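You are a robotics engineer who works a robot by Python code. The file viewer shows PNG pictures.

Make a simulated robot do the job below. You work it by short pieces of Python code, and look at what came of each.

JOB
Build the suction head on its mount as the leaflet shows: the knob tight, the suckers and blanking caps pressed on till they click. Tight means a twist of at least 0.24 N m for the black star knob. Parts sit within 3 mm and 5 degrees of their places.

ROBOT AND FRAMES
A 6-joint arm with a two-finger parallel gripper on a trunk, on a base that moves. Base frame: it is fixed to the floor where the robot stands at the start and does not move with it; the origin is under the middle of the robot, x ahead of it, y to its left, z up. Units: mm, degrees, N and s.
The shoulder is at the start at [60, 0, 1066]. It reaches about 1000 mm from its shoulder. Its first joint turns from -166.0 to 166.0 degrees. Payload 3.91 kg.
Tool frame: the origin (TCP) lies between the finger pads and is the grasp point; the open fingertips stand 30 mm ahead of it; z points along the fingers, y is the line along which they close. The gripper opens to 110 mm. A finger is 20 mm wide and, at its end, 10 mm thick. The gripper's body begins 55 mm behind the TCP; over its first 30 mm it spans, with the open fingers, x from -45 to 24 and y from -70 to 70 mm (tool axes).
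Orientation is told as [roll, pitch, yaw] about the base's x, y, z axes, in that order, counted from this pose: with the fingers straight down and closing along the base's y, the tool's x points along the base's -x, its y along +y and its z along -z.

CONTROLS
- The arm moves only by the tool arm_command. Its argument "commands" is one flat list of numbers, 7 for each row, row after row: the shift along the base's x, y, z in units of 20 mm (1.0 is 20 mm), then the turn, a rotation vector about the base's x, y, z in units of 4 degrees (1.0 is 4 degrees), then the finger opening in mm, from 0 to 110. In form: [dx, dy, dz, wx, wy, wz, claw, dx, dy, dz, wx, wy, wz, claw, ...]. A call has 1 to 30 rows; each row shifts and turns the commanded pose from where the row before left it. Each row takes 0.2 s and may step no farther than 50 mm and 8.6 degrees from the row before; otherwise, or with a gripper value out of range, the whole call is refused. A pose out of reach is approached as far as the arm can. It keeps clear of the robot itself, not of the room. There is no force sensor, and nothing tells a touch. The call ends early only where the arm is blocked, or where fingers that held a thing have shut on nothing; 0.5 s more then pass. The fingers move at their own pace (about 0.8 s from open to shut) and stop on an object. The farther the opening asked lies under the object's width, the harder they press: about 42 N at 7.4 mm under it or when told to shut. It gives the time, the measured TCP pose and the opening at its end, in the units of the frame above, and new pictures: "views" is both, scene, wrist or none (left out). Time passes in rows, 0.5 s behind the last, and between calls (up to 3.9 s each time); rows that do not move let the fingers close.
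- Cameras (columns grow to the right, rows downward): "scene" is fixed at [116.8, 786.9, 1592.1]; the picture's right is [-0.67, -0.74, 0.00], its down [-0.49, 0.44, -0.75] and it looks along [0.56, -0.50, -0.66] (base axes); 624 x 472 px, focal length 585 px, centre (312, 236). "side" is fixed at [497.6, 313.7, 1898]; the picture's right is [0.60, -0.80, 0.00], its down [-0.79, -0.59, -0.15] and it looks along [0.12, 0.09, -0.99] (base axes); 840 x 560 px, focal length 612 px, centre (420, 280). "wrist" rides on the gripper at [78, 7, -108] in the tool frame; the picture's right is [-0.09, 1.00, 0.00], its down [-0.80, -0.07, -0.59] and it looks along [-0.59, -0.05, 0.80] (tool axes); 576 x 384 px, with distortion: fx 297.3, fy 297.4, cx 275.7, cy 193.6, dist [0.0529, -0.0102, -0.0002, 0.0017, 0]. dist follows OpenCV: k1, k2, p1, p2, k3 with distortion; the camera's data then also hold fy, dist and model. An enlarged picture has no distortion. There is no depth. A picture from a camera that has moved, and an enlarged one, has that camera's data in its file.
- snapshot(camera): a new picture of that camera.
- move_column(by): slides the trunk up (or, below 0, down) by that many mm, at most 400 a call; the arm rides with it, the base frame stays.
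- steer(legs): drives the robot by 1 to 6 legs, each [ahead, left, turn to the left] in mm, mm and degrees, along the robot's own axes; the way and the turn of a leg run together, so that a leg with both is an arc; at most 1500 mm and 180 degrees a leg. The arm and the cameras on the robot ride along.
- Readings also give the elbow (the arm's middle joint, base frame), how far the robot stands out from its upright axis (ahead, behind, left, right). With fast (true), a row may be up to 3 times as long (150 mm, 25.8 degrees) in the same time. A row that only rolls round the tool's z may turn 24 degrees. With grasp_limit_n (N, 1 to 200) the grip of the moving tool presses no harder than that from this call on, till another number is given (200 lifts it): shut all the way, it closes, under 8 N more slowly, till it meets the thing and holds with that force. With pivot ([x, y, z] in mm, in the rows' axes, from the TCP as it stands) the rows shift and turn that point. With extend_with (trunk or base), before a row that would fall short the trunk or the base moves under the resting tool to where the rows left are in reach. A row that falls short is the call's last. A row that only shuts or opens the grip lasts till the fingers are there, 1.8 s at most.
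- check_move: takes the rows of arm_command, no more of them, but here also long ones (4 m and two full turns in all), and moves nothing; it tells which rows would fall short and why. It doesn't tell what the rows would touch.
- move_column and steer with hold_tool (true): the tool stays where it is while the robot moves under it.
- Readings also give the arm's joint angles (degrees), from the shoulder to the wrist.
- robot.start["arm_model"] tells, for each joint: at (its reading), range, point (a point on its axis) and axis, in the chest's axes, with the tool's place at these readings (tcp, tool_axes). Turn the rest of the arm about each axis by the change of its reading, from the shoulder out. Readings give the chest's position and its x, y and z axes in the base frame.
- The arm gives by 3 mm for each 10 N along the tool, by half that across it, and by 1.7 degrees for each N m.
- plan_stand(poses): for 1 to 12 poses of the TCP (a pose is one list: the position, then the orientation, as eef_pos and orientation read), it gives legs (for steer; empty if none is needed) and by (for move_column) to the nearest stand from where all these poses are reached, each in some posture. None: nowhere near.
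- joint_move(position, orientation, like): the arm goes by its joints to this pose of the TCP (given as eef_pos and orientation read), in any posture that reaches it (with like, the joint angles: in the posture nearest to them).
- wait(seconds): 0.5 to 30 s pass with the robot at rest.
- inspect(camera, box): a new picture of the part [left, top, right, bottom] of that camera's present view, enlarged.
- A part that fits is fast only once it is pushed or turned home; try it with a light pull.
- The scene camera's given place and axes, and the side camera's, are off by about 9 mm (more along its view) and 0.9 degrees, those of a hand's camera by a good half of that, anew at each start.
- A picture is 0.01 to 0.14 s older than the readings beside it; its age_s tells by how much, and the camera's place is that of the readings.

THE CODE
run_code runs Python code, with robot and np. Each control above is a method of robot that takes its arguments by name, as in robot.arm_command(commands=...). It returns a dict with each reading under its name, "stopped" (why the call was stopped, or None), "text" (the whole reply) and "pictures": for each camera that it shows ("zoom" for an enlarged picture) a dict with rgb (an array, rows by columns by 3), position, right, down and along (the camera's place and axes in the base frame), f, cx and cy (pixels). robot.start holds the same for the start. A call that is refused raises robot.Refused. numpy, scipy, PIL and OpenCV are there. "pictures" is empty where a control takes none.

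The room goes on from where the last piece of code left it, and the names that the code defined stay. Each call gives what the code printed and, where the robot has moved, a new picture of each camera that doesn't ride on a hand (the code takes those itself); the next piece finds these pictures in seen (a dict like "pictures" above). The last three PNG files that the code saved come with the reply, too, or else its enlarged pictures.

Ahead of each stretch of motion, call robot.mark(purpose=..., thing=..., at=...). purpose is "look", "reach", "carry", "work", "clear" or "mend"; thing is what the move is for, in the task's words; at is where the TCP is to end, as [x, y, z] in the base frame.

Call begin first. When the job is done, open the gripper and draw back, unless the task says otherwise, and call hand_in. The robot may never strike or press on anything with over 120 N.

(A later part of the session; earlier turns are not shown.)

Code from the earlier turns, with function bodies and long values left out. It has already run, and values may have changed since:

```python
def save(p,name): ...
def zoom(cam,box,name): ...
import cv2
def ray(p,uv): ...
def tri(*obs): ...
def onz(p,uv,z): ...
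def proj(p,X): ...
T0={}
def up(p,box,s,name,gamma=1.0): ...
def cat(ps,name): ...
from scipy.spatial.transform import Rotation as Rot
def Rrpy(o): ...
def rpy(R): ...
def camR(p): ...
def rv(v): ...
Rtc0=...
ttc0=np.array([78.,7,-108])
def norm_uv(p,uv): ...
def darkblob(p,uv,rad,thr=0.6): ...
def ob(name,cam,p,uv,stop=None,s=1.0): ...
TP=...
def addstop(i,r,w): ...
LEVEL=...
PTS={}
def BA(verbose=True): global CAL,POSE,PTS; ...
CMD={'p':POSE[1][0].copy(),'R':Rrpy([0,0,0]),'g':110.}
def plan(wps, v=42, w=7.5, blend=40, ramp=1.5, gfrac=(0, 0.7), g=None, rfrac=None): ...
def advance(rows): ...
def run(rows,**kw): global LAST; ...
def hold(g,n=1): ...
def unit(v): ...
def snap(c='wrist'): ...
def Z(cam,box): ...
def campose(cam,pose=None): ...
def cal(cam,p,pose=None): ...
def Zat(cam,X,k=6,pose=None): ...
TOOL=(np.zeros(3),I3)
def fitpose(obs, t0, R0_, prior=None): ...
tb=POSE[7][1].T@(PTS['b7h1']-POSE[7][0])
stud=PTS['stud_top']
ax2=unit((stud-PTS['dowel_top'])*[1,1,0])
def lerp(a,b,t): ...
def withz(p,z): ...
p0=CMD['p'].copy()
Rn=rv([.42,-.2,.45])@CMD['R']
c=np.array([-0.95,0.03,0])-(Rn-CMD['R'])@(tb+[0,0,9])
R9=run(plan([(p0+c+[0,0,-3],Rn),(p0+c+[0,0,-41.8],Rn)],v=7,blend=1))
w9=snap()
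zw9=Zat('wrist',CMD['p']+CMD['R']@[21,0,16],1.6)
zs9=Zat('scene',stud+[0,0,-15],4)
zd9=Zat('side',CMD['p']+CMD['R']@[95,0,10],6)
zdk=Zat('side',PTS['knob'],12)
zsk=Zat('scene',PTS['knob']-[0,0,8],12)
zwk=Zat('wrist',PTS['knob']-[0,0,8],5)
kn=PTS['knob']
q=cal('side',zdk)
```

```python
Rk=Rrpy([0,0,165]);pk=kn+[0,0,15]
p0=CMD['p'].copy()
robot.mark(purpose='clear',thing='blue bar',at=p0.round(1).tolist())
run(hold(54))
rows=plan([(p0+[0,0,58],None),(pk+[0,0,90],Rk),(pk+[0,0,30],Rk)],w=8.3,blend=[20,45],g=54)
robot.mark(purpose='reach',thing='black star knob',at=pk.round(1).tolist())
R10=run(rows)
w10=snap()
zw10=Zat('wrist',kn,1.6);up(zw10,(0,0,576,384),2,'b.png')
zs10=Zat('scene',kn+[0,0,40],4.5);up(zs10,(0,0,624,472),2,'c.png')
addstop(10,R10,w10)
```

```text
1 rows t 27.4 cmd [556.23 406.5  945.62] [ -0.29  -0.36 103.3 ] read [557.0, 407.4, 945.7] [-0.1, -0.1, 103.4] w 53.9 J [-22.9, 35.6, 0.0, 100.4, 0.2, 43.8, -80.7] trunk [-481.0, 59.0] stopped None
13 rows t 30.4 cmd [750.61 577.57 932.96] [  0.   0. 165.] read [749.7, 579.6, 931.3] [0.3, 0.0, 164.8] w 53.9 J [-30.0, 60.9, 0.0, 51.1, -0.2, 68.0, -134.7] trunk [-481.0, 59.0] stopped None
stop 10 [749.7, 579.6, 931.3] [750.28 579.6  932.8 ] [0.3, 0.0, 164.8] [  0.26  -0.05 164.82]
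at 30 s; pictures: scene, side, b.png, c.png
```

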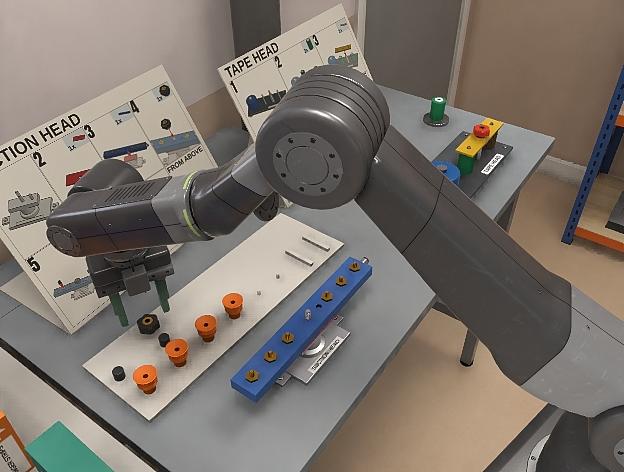

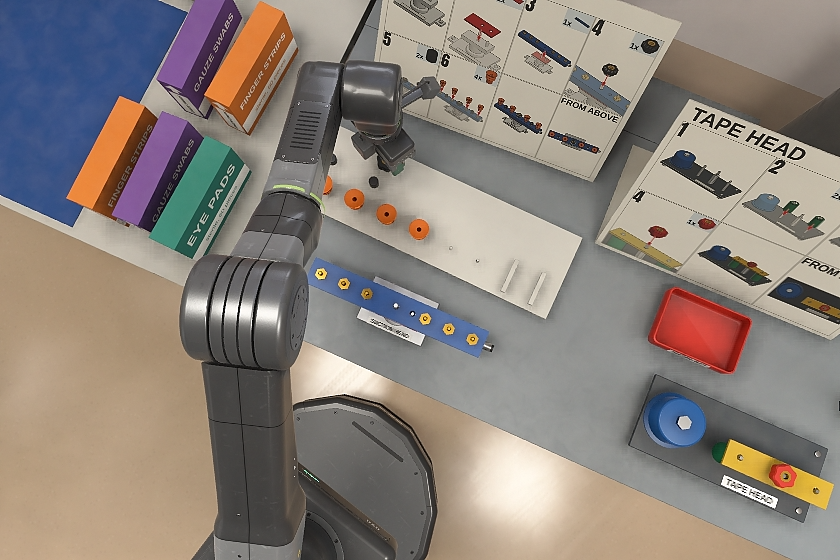

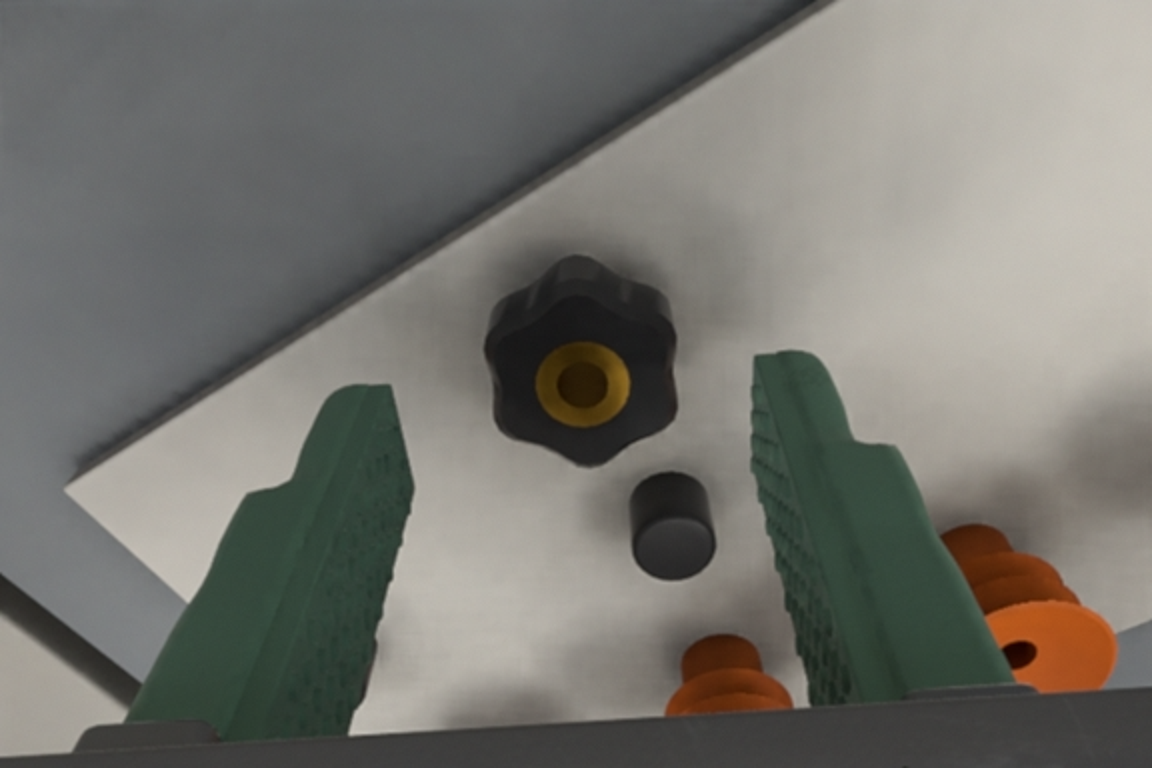

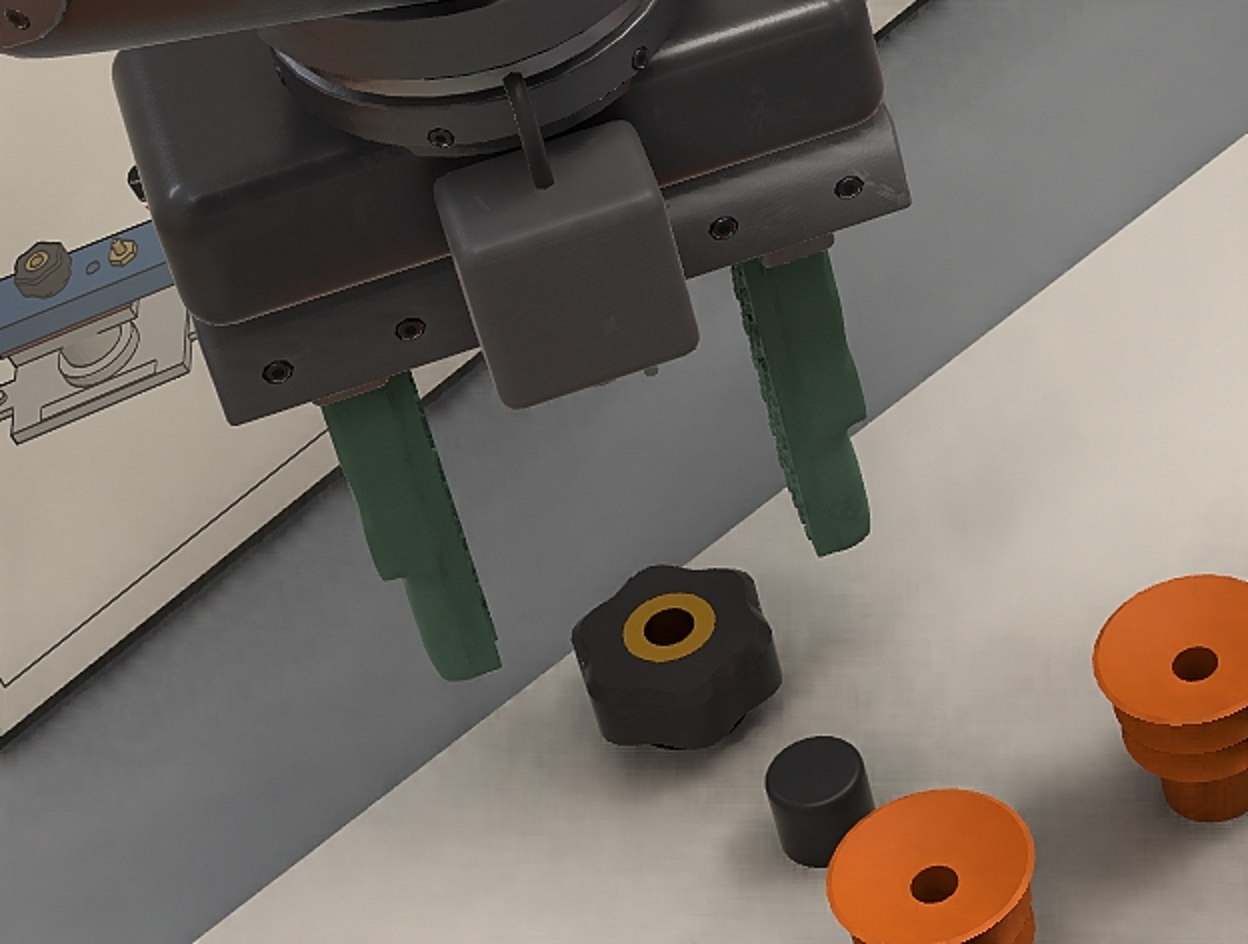

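```python
ob('knob','wrist',zw10,np.array((582.5,384.5))/2,10,.6);ob('cap2','wrist',zw10,np.array((674,548.5))/2,10,1)
# screws on the back of the rail
for i,y in enumerate([-45.6,-25.1,25.1,45.6]): TP[f'T_b{i+1}']=([-22.9,y,-63.4],[.3,.15,.3])
for i,a in enumerate([(277.5,371.5),(410,329),(723,228),(848.5,187)]): ob(f'T_b{i+1}','scene',zs10,np.array(a)/2,10,.7)
for k,a in [('T_b1',(339,130)),('T_b3',(665.5,300)),('T_b4',(765.5,352.5))]: ob(k,'scene',zs9,np.array(a)/2,9,.7)
BA(False);print(POSE[10][0]-CMD['p'],rpy(POSE[10][1]))
for k in TP: print(k,PTS[k])
print(POSE[10][1].T@(PTS['knob']-POSE[10][0]),PTS['knob'],PTS['stud_top'])
stud=PTS['stud_top']
zdA=Zat('side',stud+ax2*80,6);up(zdA,(0,0,840,560),1.5,'a.png')
zdB=Zat('side',stud-ax2*80,6);up(zdB,(0,0,840,560),1.5,'b.png')
zsA=Zat('scene',stud+ax2*95-[0,0,8],6);zsB=Zat('scene',stud-ax2*80-[0,0,8],6)
cat([zsA,zsB],'c.png')
```

```text
rms 0.38742051564957314 cal [-6.21 -1.72 -4.14 -0.06 -0.89  0.75 -1.19 -1.2  -8.41  0.13  0.17 -0.13 -3.96  1.85  4.85 -0.15  0.25 -0.22] [-0.2   0.84 -0.19]
 stop 0 [-0.4   0.15 -0.84  0.03  0.02  0.02]
 stop 1 [ 0.25  0.44 -0.43  0.05 -0.03 -0.02]
 stop 2 [-0.42  0.28  0.44 -0.04 -0.02  0.04]
 stop 3 [ 0.5  -0.65  0.95  0.02 -0.01  0.02]
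 stop 4 [ 0.3  -0.56  0.25 -0.06  0.01 -0.04]
 stop 5 [-0.23 -0.01  0.01  0.    0.09 -0.01]
 stop 6 [-0.22  0.91 -0.12  0.01 -0.    0.01]
 stop 7 [-0.17  0.58 -0.29 -0.05  0.03  0.03]
 stop 9 [-0.06 -0.17  0.14 -0.01  0.03 -0.03]
 stop 10 [ 0.55 -1.01  0.04  0.01 -0.01  0.01]
[-0.07  1.02 -0.87] [  0.27  -0.02 164.82]
T_lp [  9.73 -55.27  30.04]
T_lm [ -9.7  -55.3   30.18]
T_rp [ 9.74 55.28 30.04]
T_rm [-9.66 55.3  30.19]
T_s1 [ 23.12 -45.81 -63.34]
T_s2 [ 23.12 -25.16 -63.35]
T_s3 [ 23.13  25.16 -63.33]
T_s4 [ 23.12  45.82 -63.33]
T_b1 [-22.93 -45.71 -63.54]
T_b2 [-22.89 -25.11 -63.41]
T_b3 [-22.93  25.09 -63.43]
T_b4 [-22.93  45.68 -63.41]
[-0.08  0.76 44.11] [750.19 577.68 887.99] [556.85 408.35 945.27]
at 30 s; pictures: a.png, b.png, c.png
```

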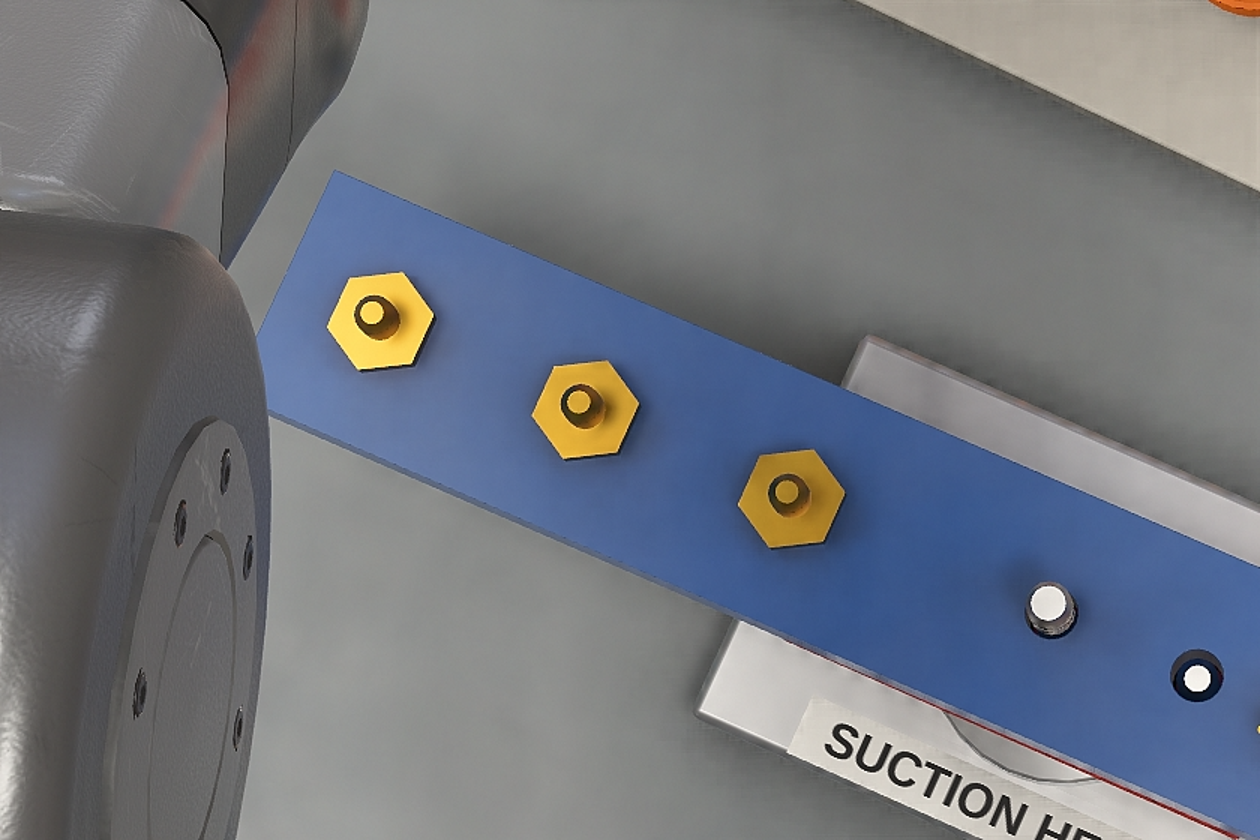

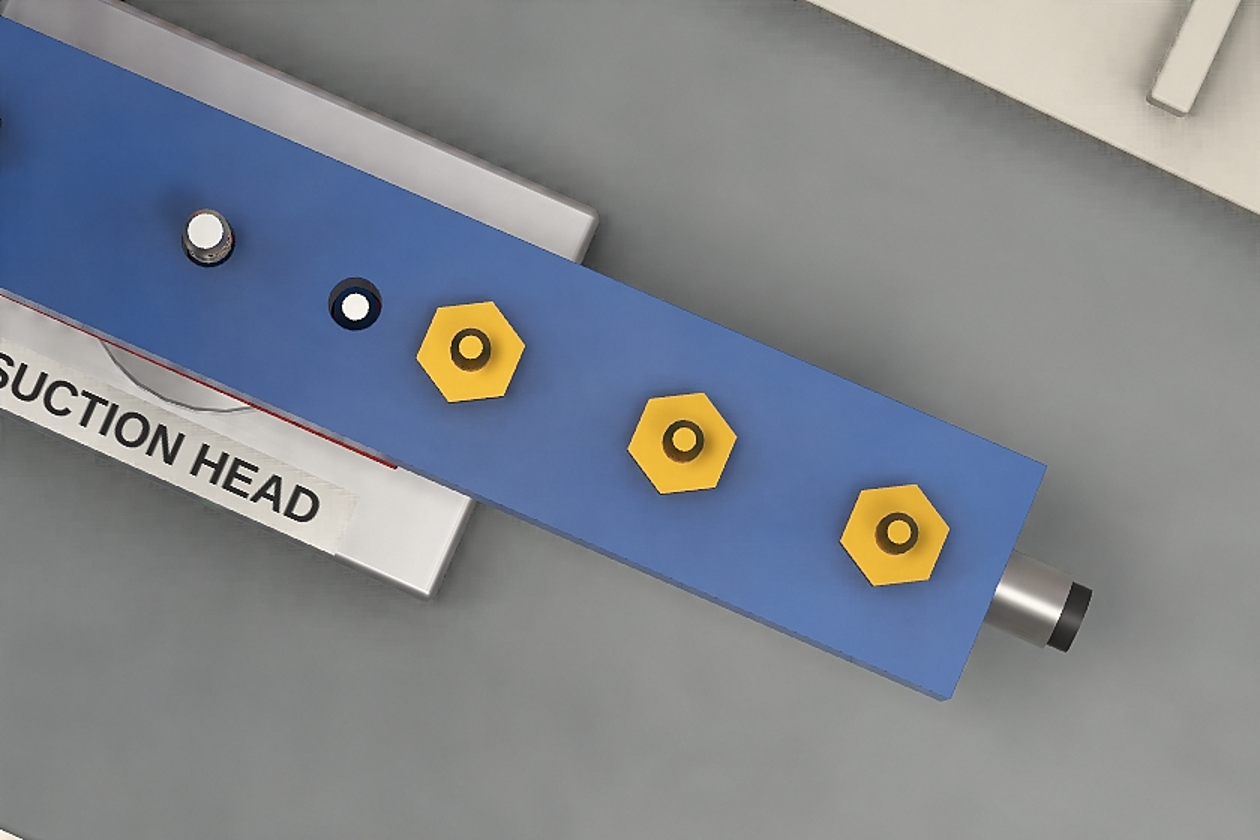

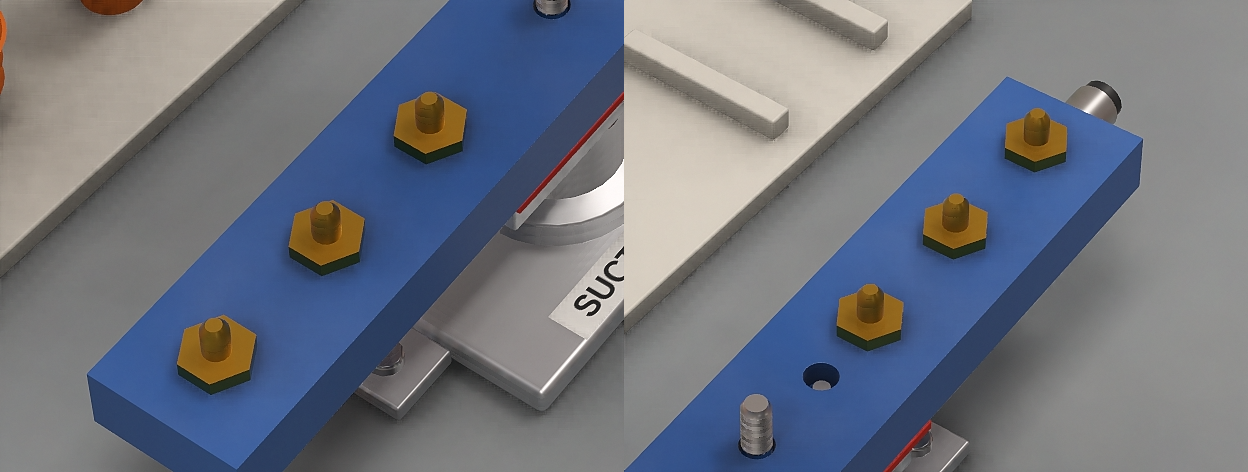

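```python
for k,a,b in [('m6',(372,313.5),(213,325)),('m5',(579,402),(324,207)),('m4',(786.5,491),(428.5,98.5))]:
    T0[k]=stud;ob(k,'side',zdA,np.array(a)/1.5,None,.6);ob(k,'scene',zsA,b,None,.8)
for k,a,b in [('m3',(471,346.5),(870.5,289.5)),('m2',(684.5,439),(956.5,199)),('m1',(899,531.5),(1037.5,113))]:
    T0[k]=stud;ob(k,'side',zdB,np.array(a)/1.5,None,.6);ob(k,'scene',zsB,np.array(b)-[624,0],None,.8)
ob('stud_top','side',zdB,np.array((205,230.5))/1.5,None,.5);ob('dowel_top','side',zdB,np.array((355,307))/1.5,None,.5)
LEVEL.append(['m%d'%i for i in range(1,7)])
BA(False)
for i in range(1,7): print(i,PTS['m%d'%i])
print(PTS['stud_top'])
d=PTS['knob']+[0,0,15]-POSE[10][0];print(d)
R11=run(np.vstack([plan([(CMD['p']+d,None)],v=18,g=46),hold(0)]),grasp_limit_n=25)
w11=snap()
zw11=Zat('wrist',kn,3);up(zw11,(0,0,576,384),2,'b.png',.7)
zs11=Zat('scene',kn+[0,0,30],5);up(zs11,(0,0,624,472),2,'c.png')
addstop(11,R11,w11)
```

```text
rms 0.3931517813939237 cal [-6.43 -1.74 -4.01 -0.05 -0.89  0.76  0.2  -1.99 -7.92  0.17  0.25 -0.13 -3.94  1.86  4.82 -0.15  0.24 -0.21] [0.11 1.16 0.11]
 stop 0 [-0.39  0.21 -0.84  0.03  0.02  0.03]
 stop 1 [ 0.2   0.46 -0.41  0.05 -0.03 -0.02]
 stop 2 [-0.4   0.25  0.41 -0.05 -0.02  0.04]
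 stop 3 [ 0.49 -0.65  0.95  0.02 -0.01  0.02]
 stop 4 [ 0.3  -0.58  0.24 -0.06  0.   -0.04]
 stop 5 [-0.27  0.01  0.08 -0.    0.09 -0.01]
 stop 6 [-0.19  0.88 -0.14  0.01 -0.    0.  ]
 stop 7 [-0.14  0.54 -0.33 -0.05  0.03  0.03]
 stop 9 [-0.1  -0.14  0.2  -0.01  0.03 -0.03]
 stop 10 [ 0.6  -1.06 -0.02  0.01 -0.01  0.01]
1 [586.64 282.26 943.16]
2 [577.43 321.05 943.15]
3 [568.3  359.92 943.14]
4 [545.38 457.13 943.15]
5 [536.27 495.8  943.18]
6 [526.95 534.66 943.14]
[556.84 408.39 945.33]
[ -0.34  -0.91 -29.09]
5 rows t 32.4 cmd [750.26 576.66 903.87] [  0.   0. 165.] read [749.4, 576.7, 903.5] [0.2, 0.1, 164.9] w 34.8 J [-29.9, 62.9, 0.0, 52.1, -0.1, 65.0, -134.9] trunk [-481.0, 59.0] stopped None
stop 11 [749.4, 576.7, 903.5] [750.48 577.75 904.07] [0.2, 0.1, 164.9] [  0.17   0.05 164.83]
at 32 s; pictures: scene, side, b.png, c.png
```

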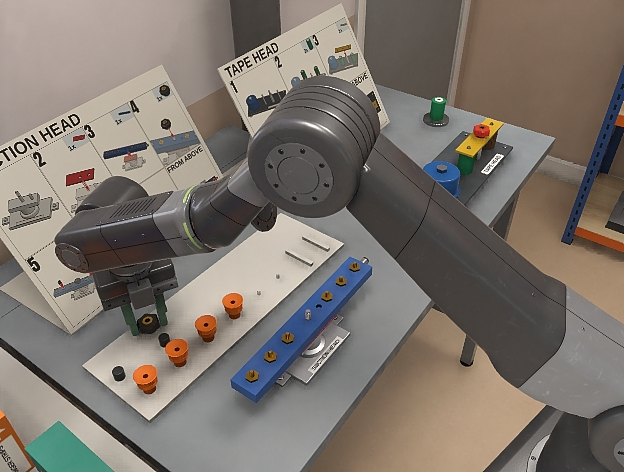

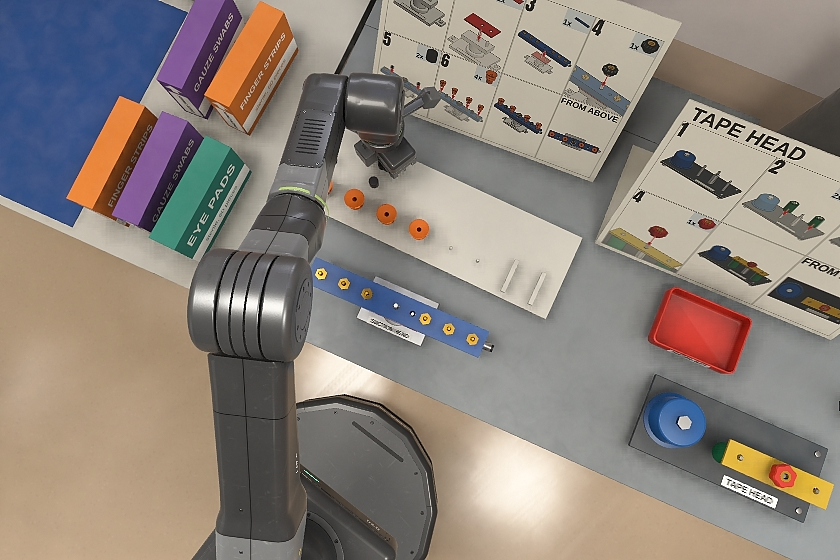

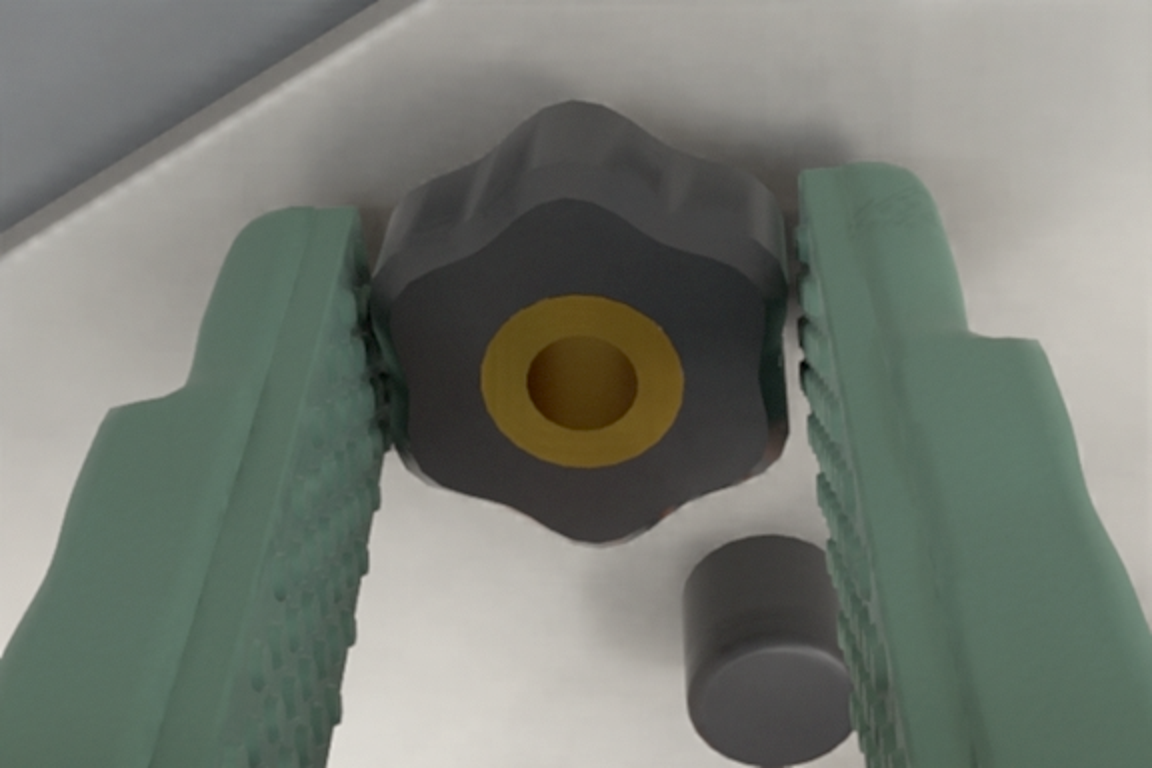

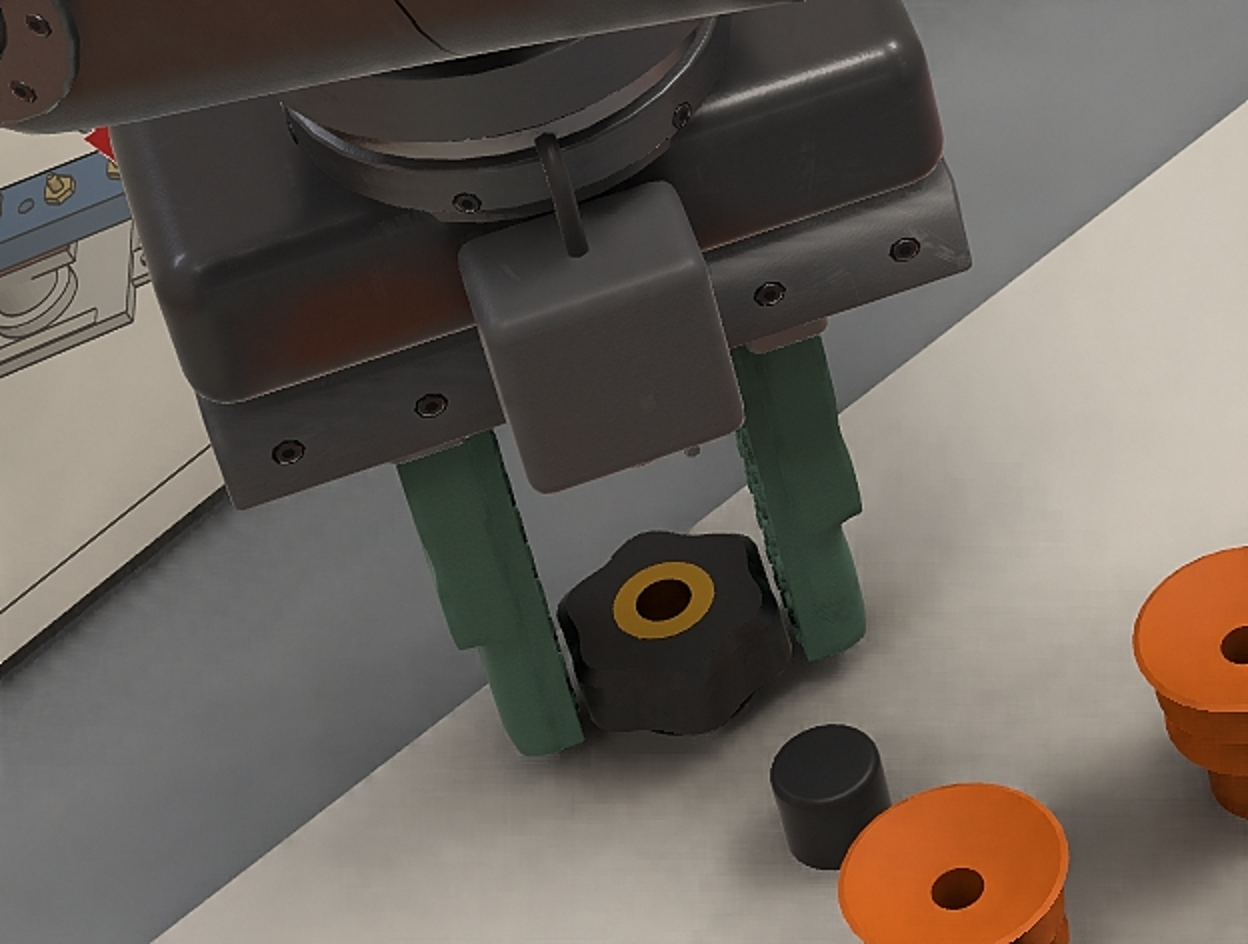

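```python
T0['k11']=kn
ob('k11','wrist',zw11,np.array((582.5,383))/2,11,.8);ob('k11','scene',zs11,np.array((663.5,600))/2,None,.6)
for i,a in enumerate([(288,452),(431.5,405),(769.5,293.5),(904.5,249)]): ob(f'T_b{i+1}','scene',zs11,np.array(a)/2,11,.7)
LEVEL.append(['k11','knob'])
BA(False);print(POSE[11][0]-CMD['p'],rpy(POSE[11][1]))
tk=POSE[11][1].T@(PTS['k11']-POSE[11][0]);print(tk,PTS['k11'],PTS['knob'])
stud=PTS['stud_top']
pa=stud+[0,0,20+6]-Rk@tk-[.5,.6,0]
p0=CMD['p'].copy()
robot.mark(purpose='carry',thing='black star knob',at=(pa-[0,0,16]).round(1).tolist())
R12=run(plan([(p0+[0,0,85],None),(pa+[0,0,30],None),(pa,None)],v=38,blend=[45,20]))
w12=snap()
zw12=Zat('wrist',stud,1.6);up(zw12,(0,0,576,384),2,'b.png',.8)
zs12=Zat('scene',stud+[0,0,45],4.5);up(zs12,(0,0,624,472),2,'c.png')
addstop(12,R12,w12)
```

```text
rms 0.39135649988384924 cal [-6.64 -1.62 -4.12 -0.07 -0.9   0.77  0.59 -1.86 -7.96  0.16  0.28 -0.11 -3.92  1.81  4.86 -0.15  0.24 -0.23] [ 0.5   1.18 -0.01]
 stop 0 [-0.31  0.26 -0.87  0.03  0.02  0.03]
 stop 1 [ 0.21  0.5  -0.47  0.05 -0.03 -0.01]
 stop 2 [-0.48  0.32  0.44 -0.05 -0.02  0.05]
 stop 3 [ 0.48 -0.64  0.94  0.02 -0.01  0.02]
 stop 4 [ 0.27 -0.55  0.24 -0.06  0.   -0.04]
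 stop 5 [-0.3   0.04  0.1  -0.    0.09 -0.01]
 stop 6 [-0.29  0.88 -0.12  0.01 -0.    0.01]
 stop 7 [-0.24  0.53 -0.3  -0.05  0.03  0.03]
 stop 9 [-0.17 -0.12  0.21 -0.01  0.03 -0.03]
 stop 10 [ 0.36 -1.06  0.04 -0.01 -0.    0.01]
 stop 11 [ 0.55 -0.2  -0.07  0.04 -0.02  0.01]
[ 0.23  0.36 -0.15] [  0.14   0.08 164.87]
[ 0.14 -0.33 15.62] [750.73 577.26 888.09] [750.04 577.61 888.06]
11 rows t 35.1 cmd [556.07 407.5  986.96] [  0.   0. 165.] read [556.4, 408.3, 987.4] [0.2, 0.1, 164.9] w 34.8 J [-23.2, 31.0, 0.0, 98.7, -0.1, 50.3, -141.6] trunk [-481.0, 59.0] stopped None
stop 12 [556.4, 408.3, 987.4] [555.2  407.98 987.9 ] [0.2, 0.1, 164.9] [  0.07   0.17 164.88]
at 35 s; pictures: scene, side, b.png, c.png
```

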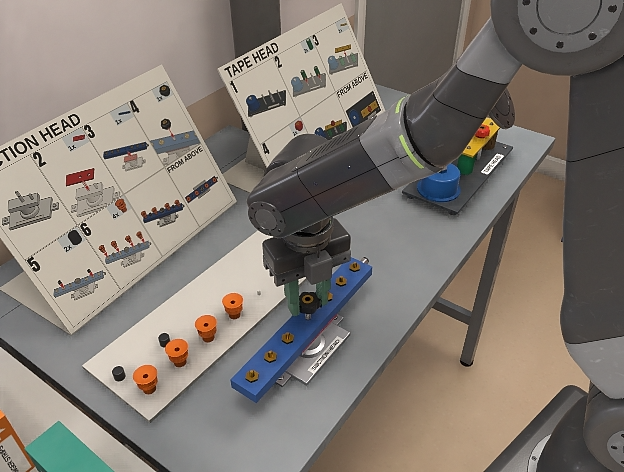

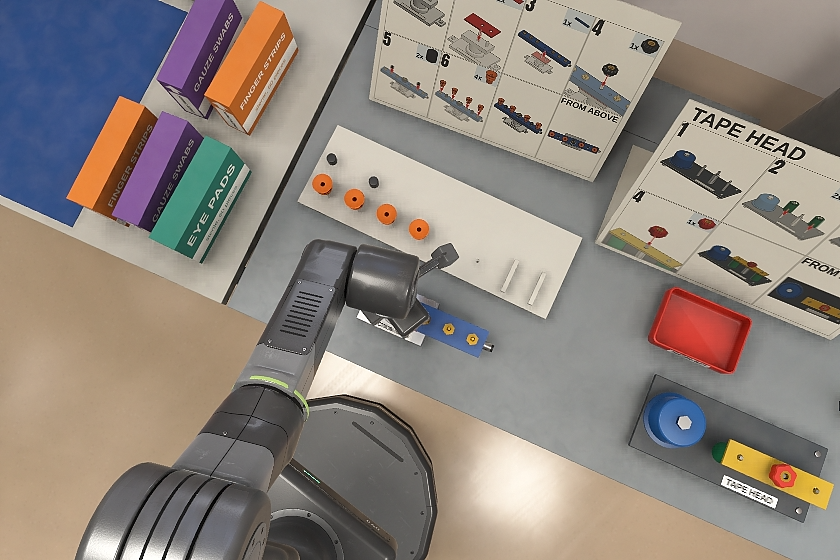

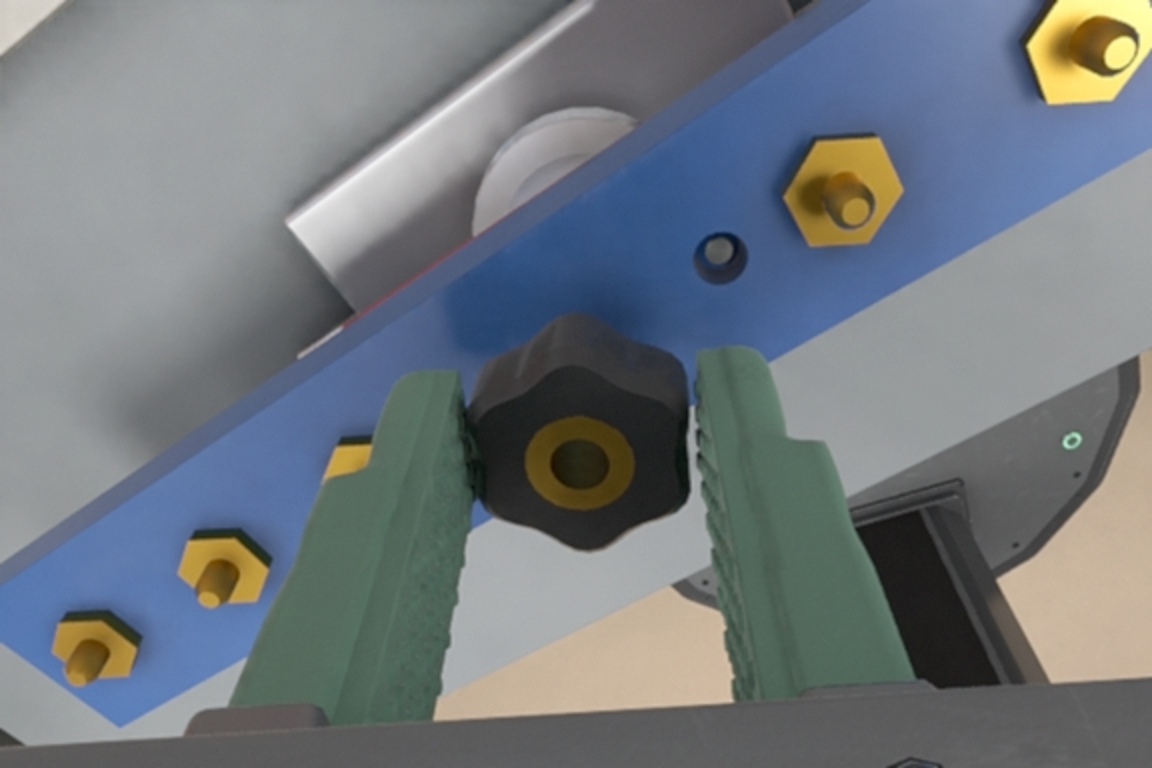

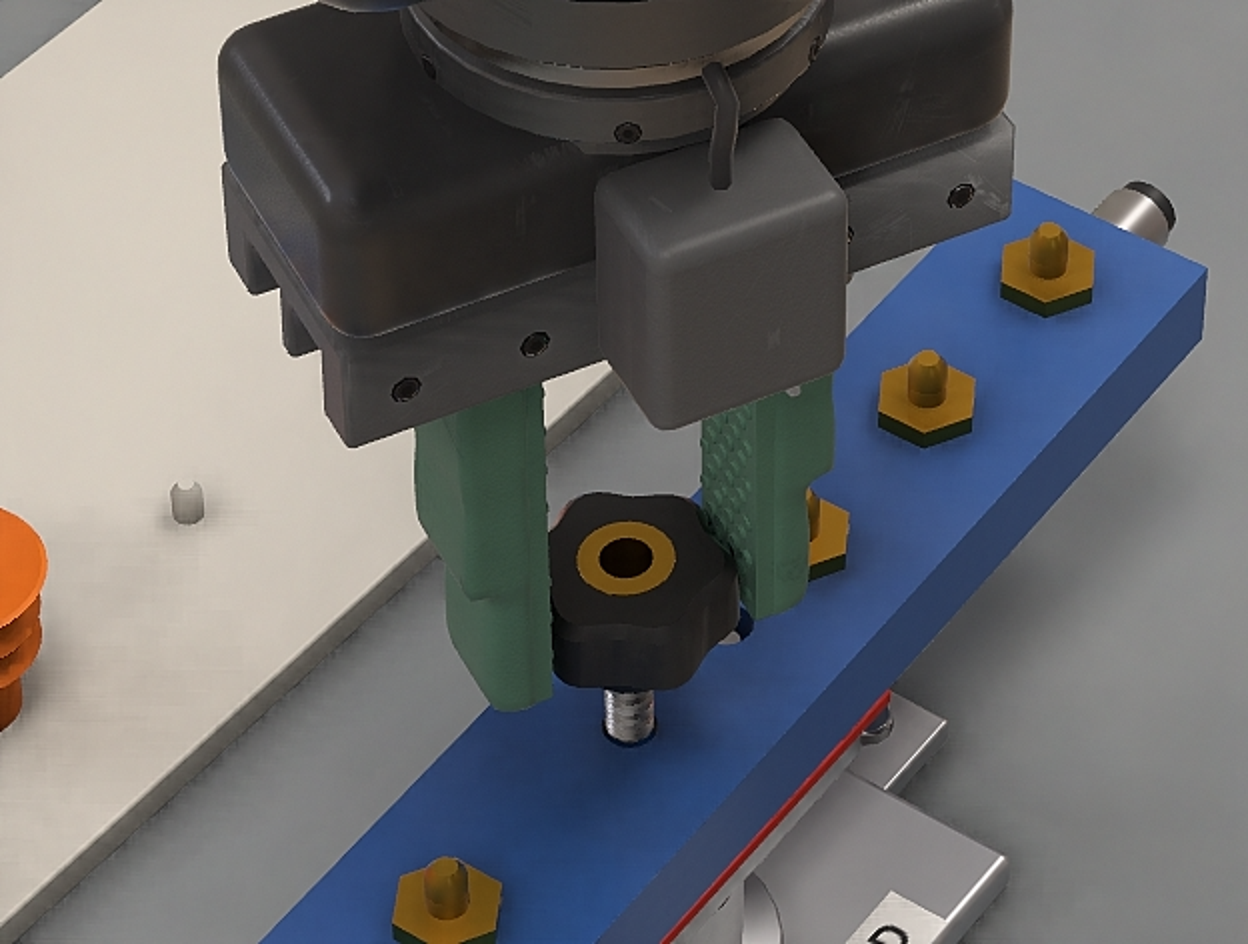

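```python
T0['k12']=stud
ob('k12','wrist',zw12,np.array((580,463.5))/2,12,.6);ob('k12','scene',zs12,np.array((626,558))/2,None,.6)
for k,a in [('T_b1',(406,389)),('T_b2',(535.5,344)),('T_b4',(961,195.5))]: ob(k,'scene',zs12,np.array(a)/2,12,.7)
for k,a in [('m2',(1121,53)),('m3',(855.5,211.5)),('dowel_top',(719,251)),('m5',(208.5,599.5)),('m6',(75.5,679))]: ob(k,'wrist',zw12,np.array(a)/2,12,.6)
BA(False);print(POSE[12][0]-CMD['p'],rpy(POSE[12][1]))
tk=POSE[12][1].T@(PTS['k12']-POSE[12][0]);print(tk,PTS['k12']-PTS['stud_top'],PTS['m3'])
```

```text
rms 0.3871086899781751 cal [-6.25 -1.79 -4.04 -0.07 -0.87  0.77  0.46 -1.54 -7.88  0.14  0.28 -0.11 -3.9   1.84  4.74 -0.13  0.26 -0.22] [ 0.05  1.08 -0.16]
 stop 0 [-0.2   0.3  -0.68  0.03  0.02  0.03]
 stop 1 [ 0.31  0.51 -0.39  0.05 -0.03 -0.01]
 stop 2 [-0.54  0.31  0.43 -0.04 -0.02  0.05]
 stop 3 [ 0.43 -0.68  0.9   0.02 -0.01  0.02]
 stop 4 [ 0.25 -0.58  0.31 -0.05  0.01 -0.04]
 stop 5 [-0.34  0.01  0.17  0.    0.09 -0.01]
 stop 6 [-0.35  0.77 -0.11  0.01 -0.    0.01]
 stop 7 [-0.31  0.43 -0.35 -0.06  0.03  0.03]
 stop 9 [-0.31 -0.17  0.43 -0.01  0.05 -0.04]
 stop 10 [ 0.28 -1.1   0.13 -0.01  0.    0.01]
 stop 11 [ 0.49 -0.26 -0.02  0.04 -0.01  0.01]
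 stop 12 [ 0.36  0.34 -0.69  0.05 -0.06  0.  ]
[0.08 0.97 0.  ] [  0.07   0.18 164.89]
[ 0.1  -0.28 15.86] [-0.3   0.35 25.57] [568.13 359.89 943.33]
at 35 s; pictures: none, as the robot has not moved
```

```python
stud=PTS['stud_top'];ZB=PTS['m3'][2]-13
def brass(p,uv,rad=45):
    a=np.asarray(p['rgb']).astype(float);m=((a[...,0]-a[...,2])>0.45*(a[...,0]+8))&(a[...,0]>35)&(a[...,1]>0.55*a[...,0])
    yy,xx=np.mgrid[:m.shape[0],:m.shape[1]];m&=(xx-uv[0])**2+(yy-uv[1])**2<rad**2
    cs,_=cv2.findContours(m.astype(np.uint8),cv2.RETR_EXTERNAL,cv2.CHAIN_APPROX_NONE);c=max(cs,key=cv2.contourArea)
    e=cv2.fitEllipse(c);return np.array(e[0])+.5,e[1]
def onaxis(q,uv,xy):
    o,d=ray(q,uv);t=((np.array(xy)-o[:2])@d[:2])/(d[:2]@d[:2]);return o+d*t
def knobstate():
    global zwK,zsK
    w=snap();X=CMD['p']+CMD['R']@tk
    zsK=Zat('scene',stud+[0,0,15],6);q=cal('scene',zsK)
    try:
        uv,sz=brass(zsK,proj(q,X),55);P=onaxis(q,uv,stud[:2]);print('scene ring',np.round(sz,1),P-stud*[1,1,0],'gap',round(P[2]-20-ZB,2))
    except Exception as e: print(e)
    zwK=Z('wrist',[174,112,366,240]);q=cal('wrist',zwK,TOOL);uv,sz=brass(zwK,proj(q,tk),70);o,d=ray(q,uv)
    print('in tool',o+d*(tk[0]-o[0])/d[0],np.round(sz,1))
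    R=camR(w)@Rtc0.T;print('camera tcp',w['position']-R@ttc0-CMD['p'],'rot err',np.degrees(Rot.from_matrix(R@CMD['R'].T).as_rotvec()))
    up(zwK,(0,0,576,384),1.5,'b.png',.7);up(zsK,(0,0,624,472),1.5,'c.png',.7)
knobstate()
p0=CMD['p'].copy();c=np.array([.3,-.35,0])
R13=run(plan([(p0+c+[0,0,-2],None),(p0+c+[0,0,-13.5],None)],v=5,blend=1))
knobstate()
```

```text
scene ring [48.5 65.7] [  0.05   0.06 970.55] gap 20.22
in tool [ 0.1  -0.36 15.88] [ 85.2 100.9]
camera tcp [-0.77  0.58  0.9 ] rot err [-0.11 -0.15 -0.12]
5 rows t 36.4 cmd [556.37 407.15 973.46] [  0.   0. 165.] read [557.0, 408.1, 973.1] [0.0, 0.1, 164.9] w 34.8 J [-23.1, 32.5, 0.0, 99.2, -0.1, 48.2, -141.8] trunk [-481.0, 59.0] stopped None
scene ring [48.6 64.7] [  0.13   0.16 958.26] gap 7.93
in tool [ 0.1  -0.35 15.88] [ 85.4 101.2]
camera tcp [0.03 0.69 0.46] rot err [-0.07 -0.12 -0.03]
at 36 s; pictures: scene, side, b.png, c.png
```

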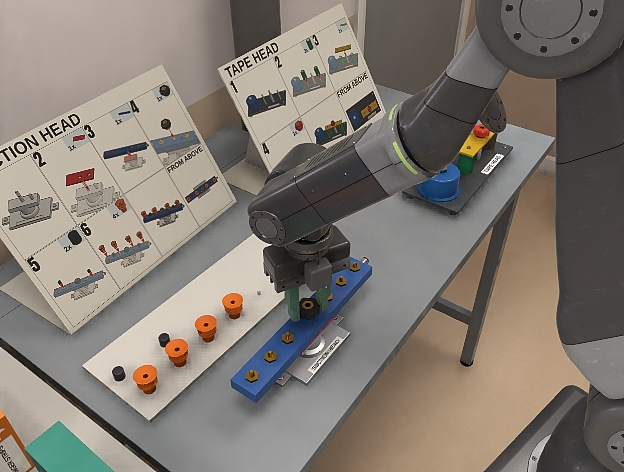

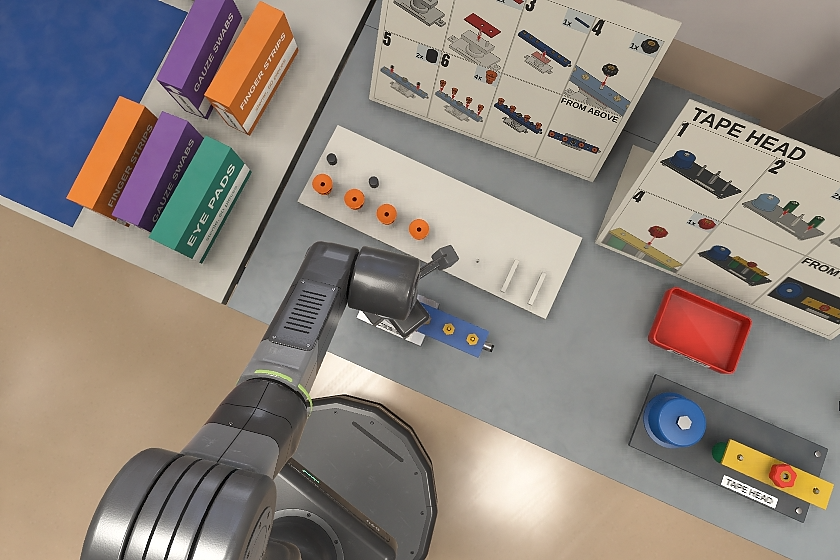

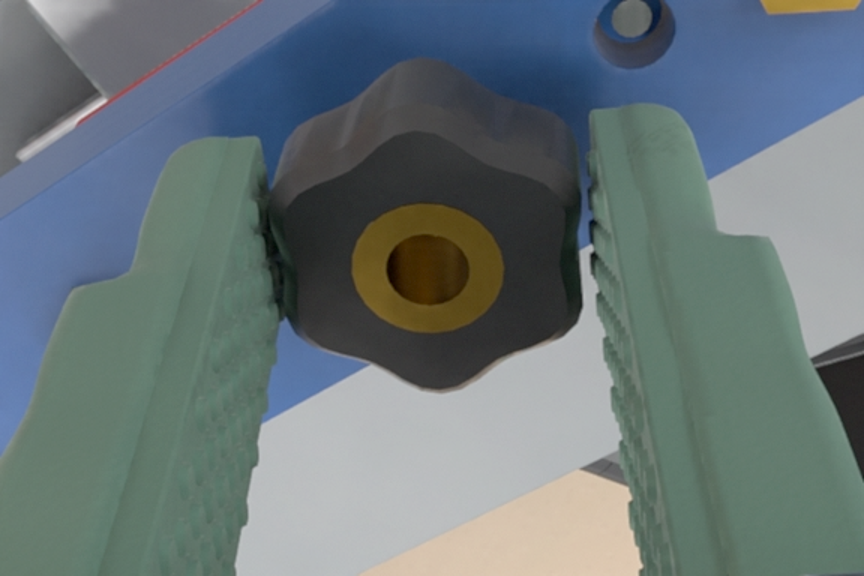

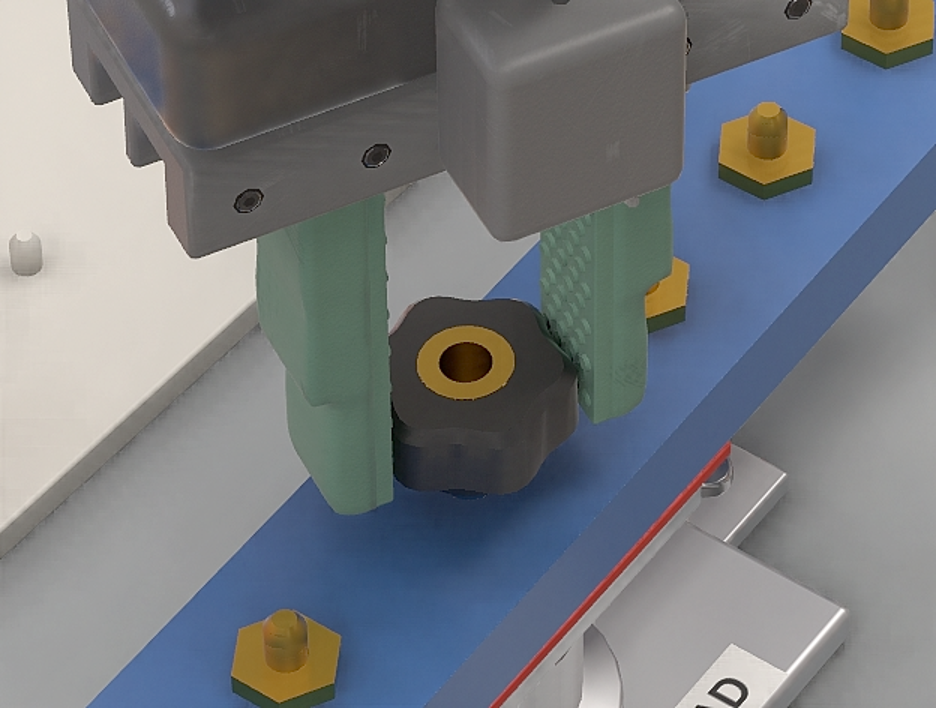

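```python
R14=run(plan([(CMD['p']+[0,0,-6.5],None)],v=4))
knobstate()
```

```text
4 rows t 37.5 cmd [556.37 407.15 966.96] [  0.   0. 165.] read [556.7, 407.8, 971.8] [-0.1, 0.1, 164.9] w 34.7 J [-23.0, 32.8, 0.0, 99.2, 0.1, 47.7, -141.9] trunk [-481.0, 59.0] stopped None
scene ring [48.  64.4] [  0.01   0.01 955.35] gap 5.02
in tool [ 0.1  -0.1  15.94] [ 85.8 100.9]
camera tcp [-0.13  1.93  4.29] rot err [ 0.17 -0.1  -0.17]
at 38 s; pictures: scene, side, b.png, c.png
```

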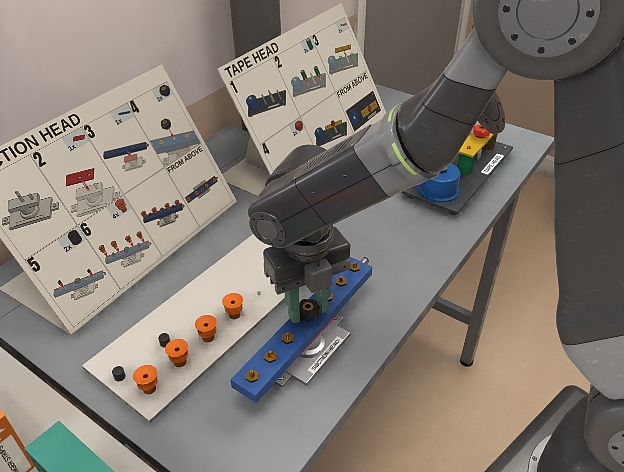

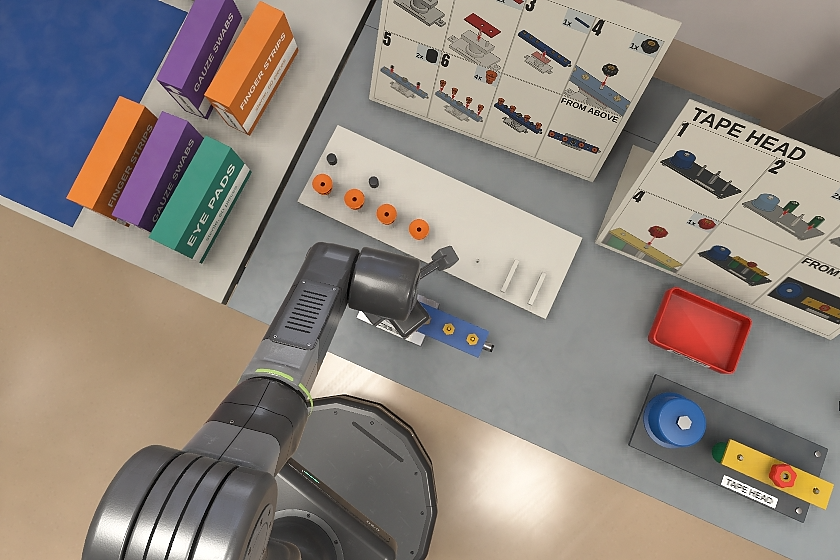

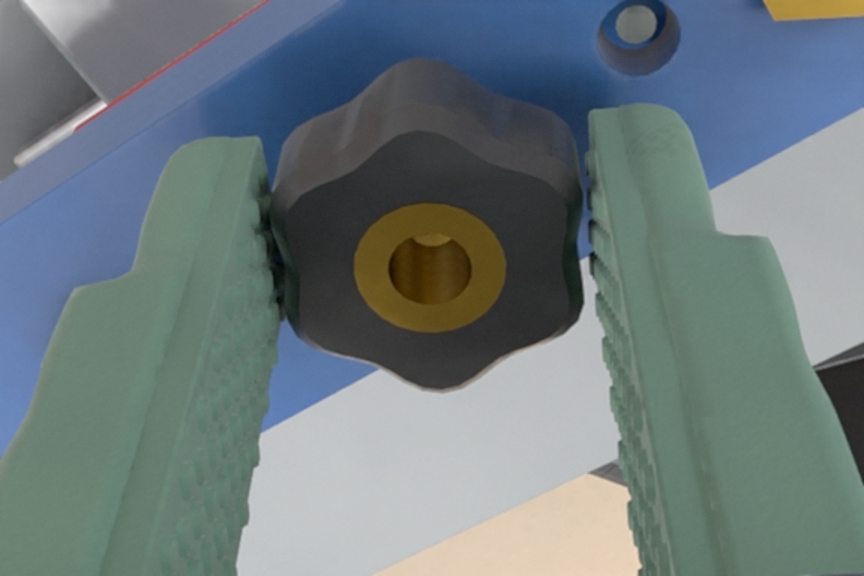

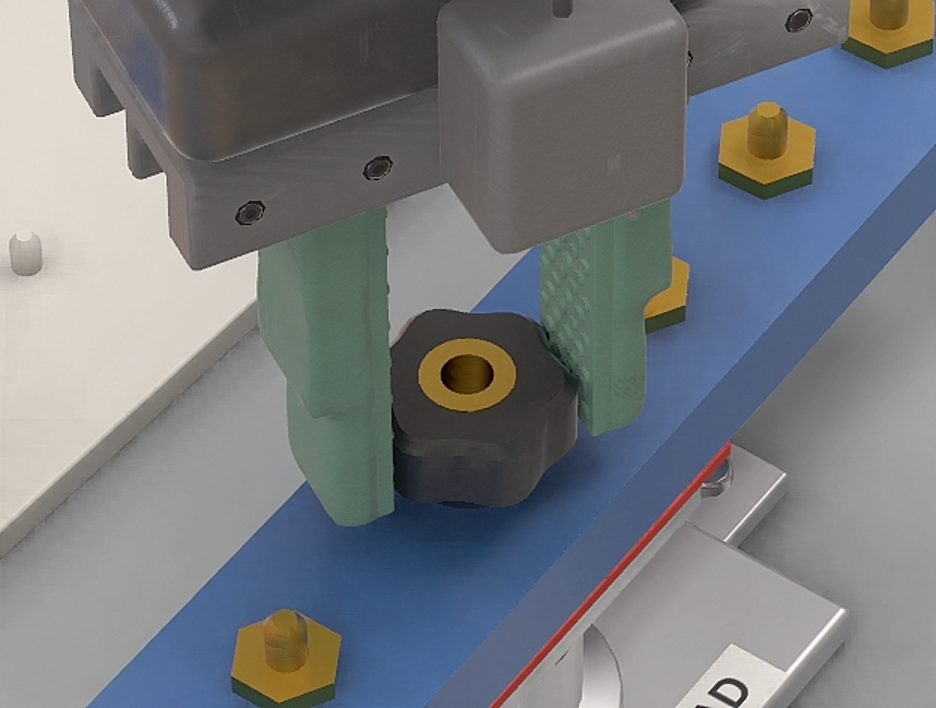

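```python
def turn(deg,g=None,w=22):
    return plan_turn(deg,CMD['g'] if g is None else g,w)
def plan_turn(deg,g,w):
    n=int(np.ceil(abs(deg)/w+.8));prof=np.ones(n)
    if n>2: prof[0]=prof[-1]=.6
    prof=prof/prof.sum()*deg
    return np.array([[0,0,0,0,0,a/4,g] for a in prof])
robot.mark(purpose='work',thing='black star knob',at=CMD['p'].round(1).tolist())
R15=run(turn(-180))
knobstate()
```

```text
9 rows t 39.7 cmd [556.37 407.15 966.96] [  0.   0. -15.] read [556.8, 408.1, 970.2] [-0.1, 0.0, -14.7] w 34.7 J [-23.1, 32.9, 0.0, 99.2, -0.1, 47.9, 37.9] trunk [-481.0, 59.0] stopped None
scene ring [48.1 64.5] [  0.     0.   954.76] gap 4.42
in tool [ 0.1  -0.09 15.93] [ 86.8 102.5]
camera tcp [-0.52 -0.19  3.41] rot err [-0.09  0.06  0.3 ]
at 40 s; pictures: scene, side, b.png, c.png
```

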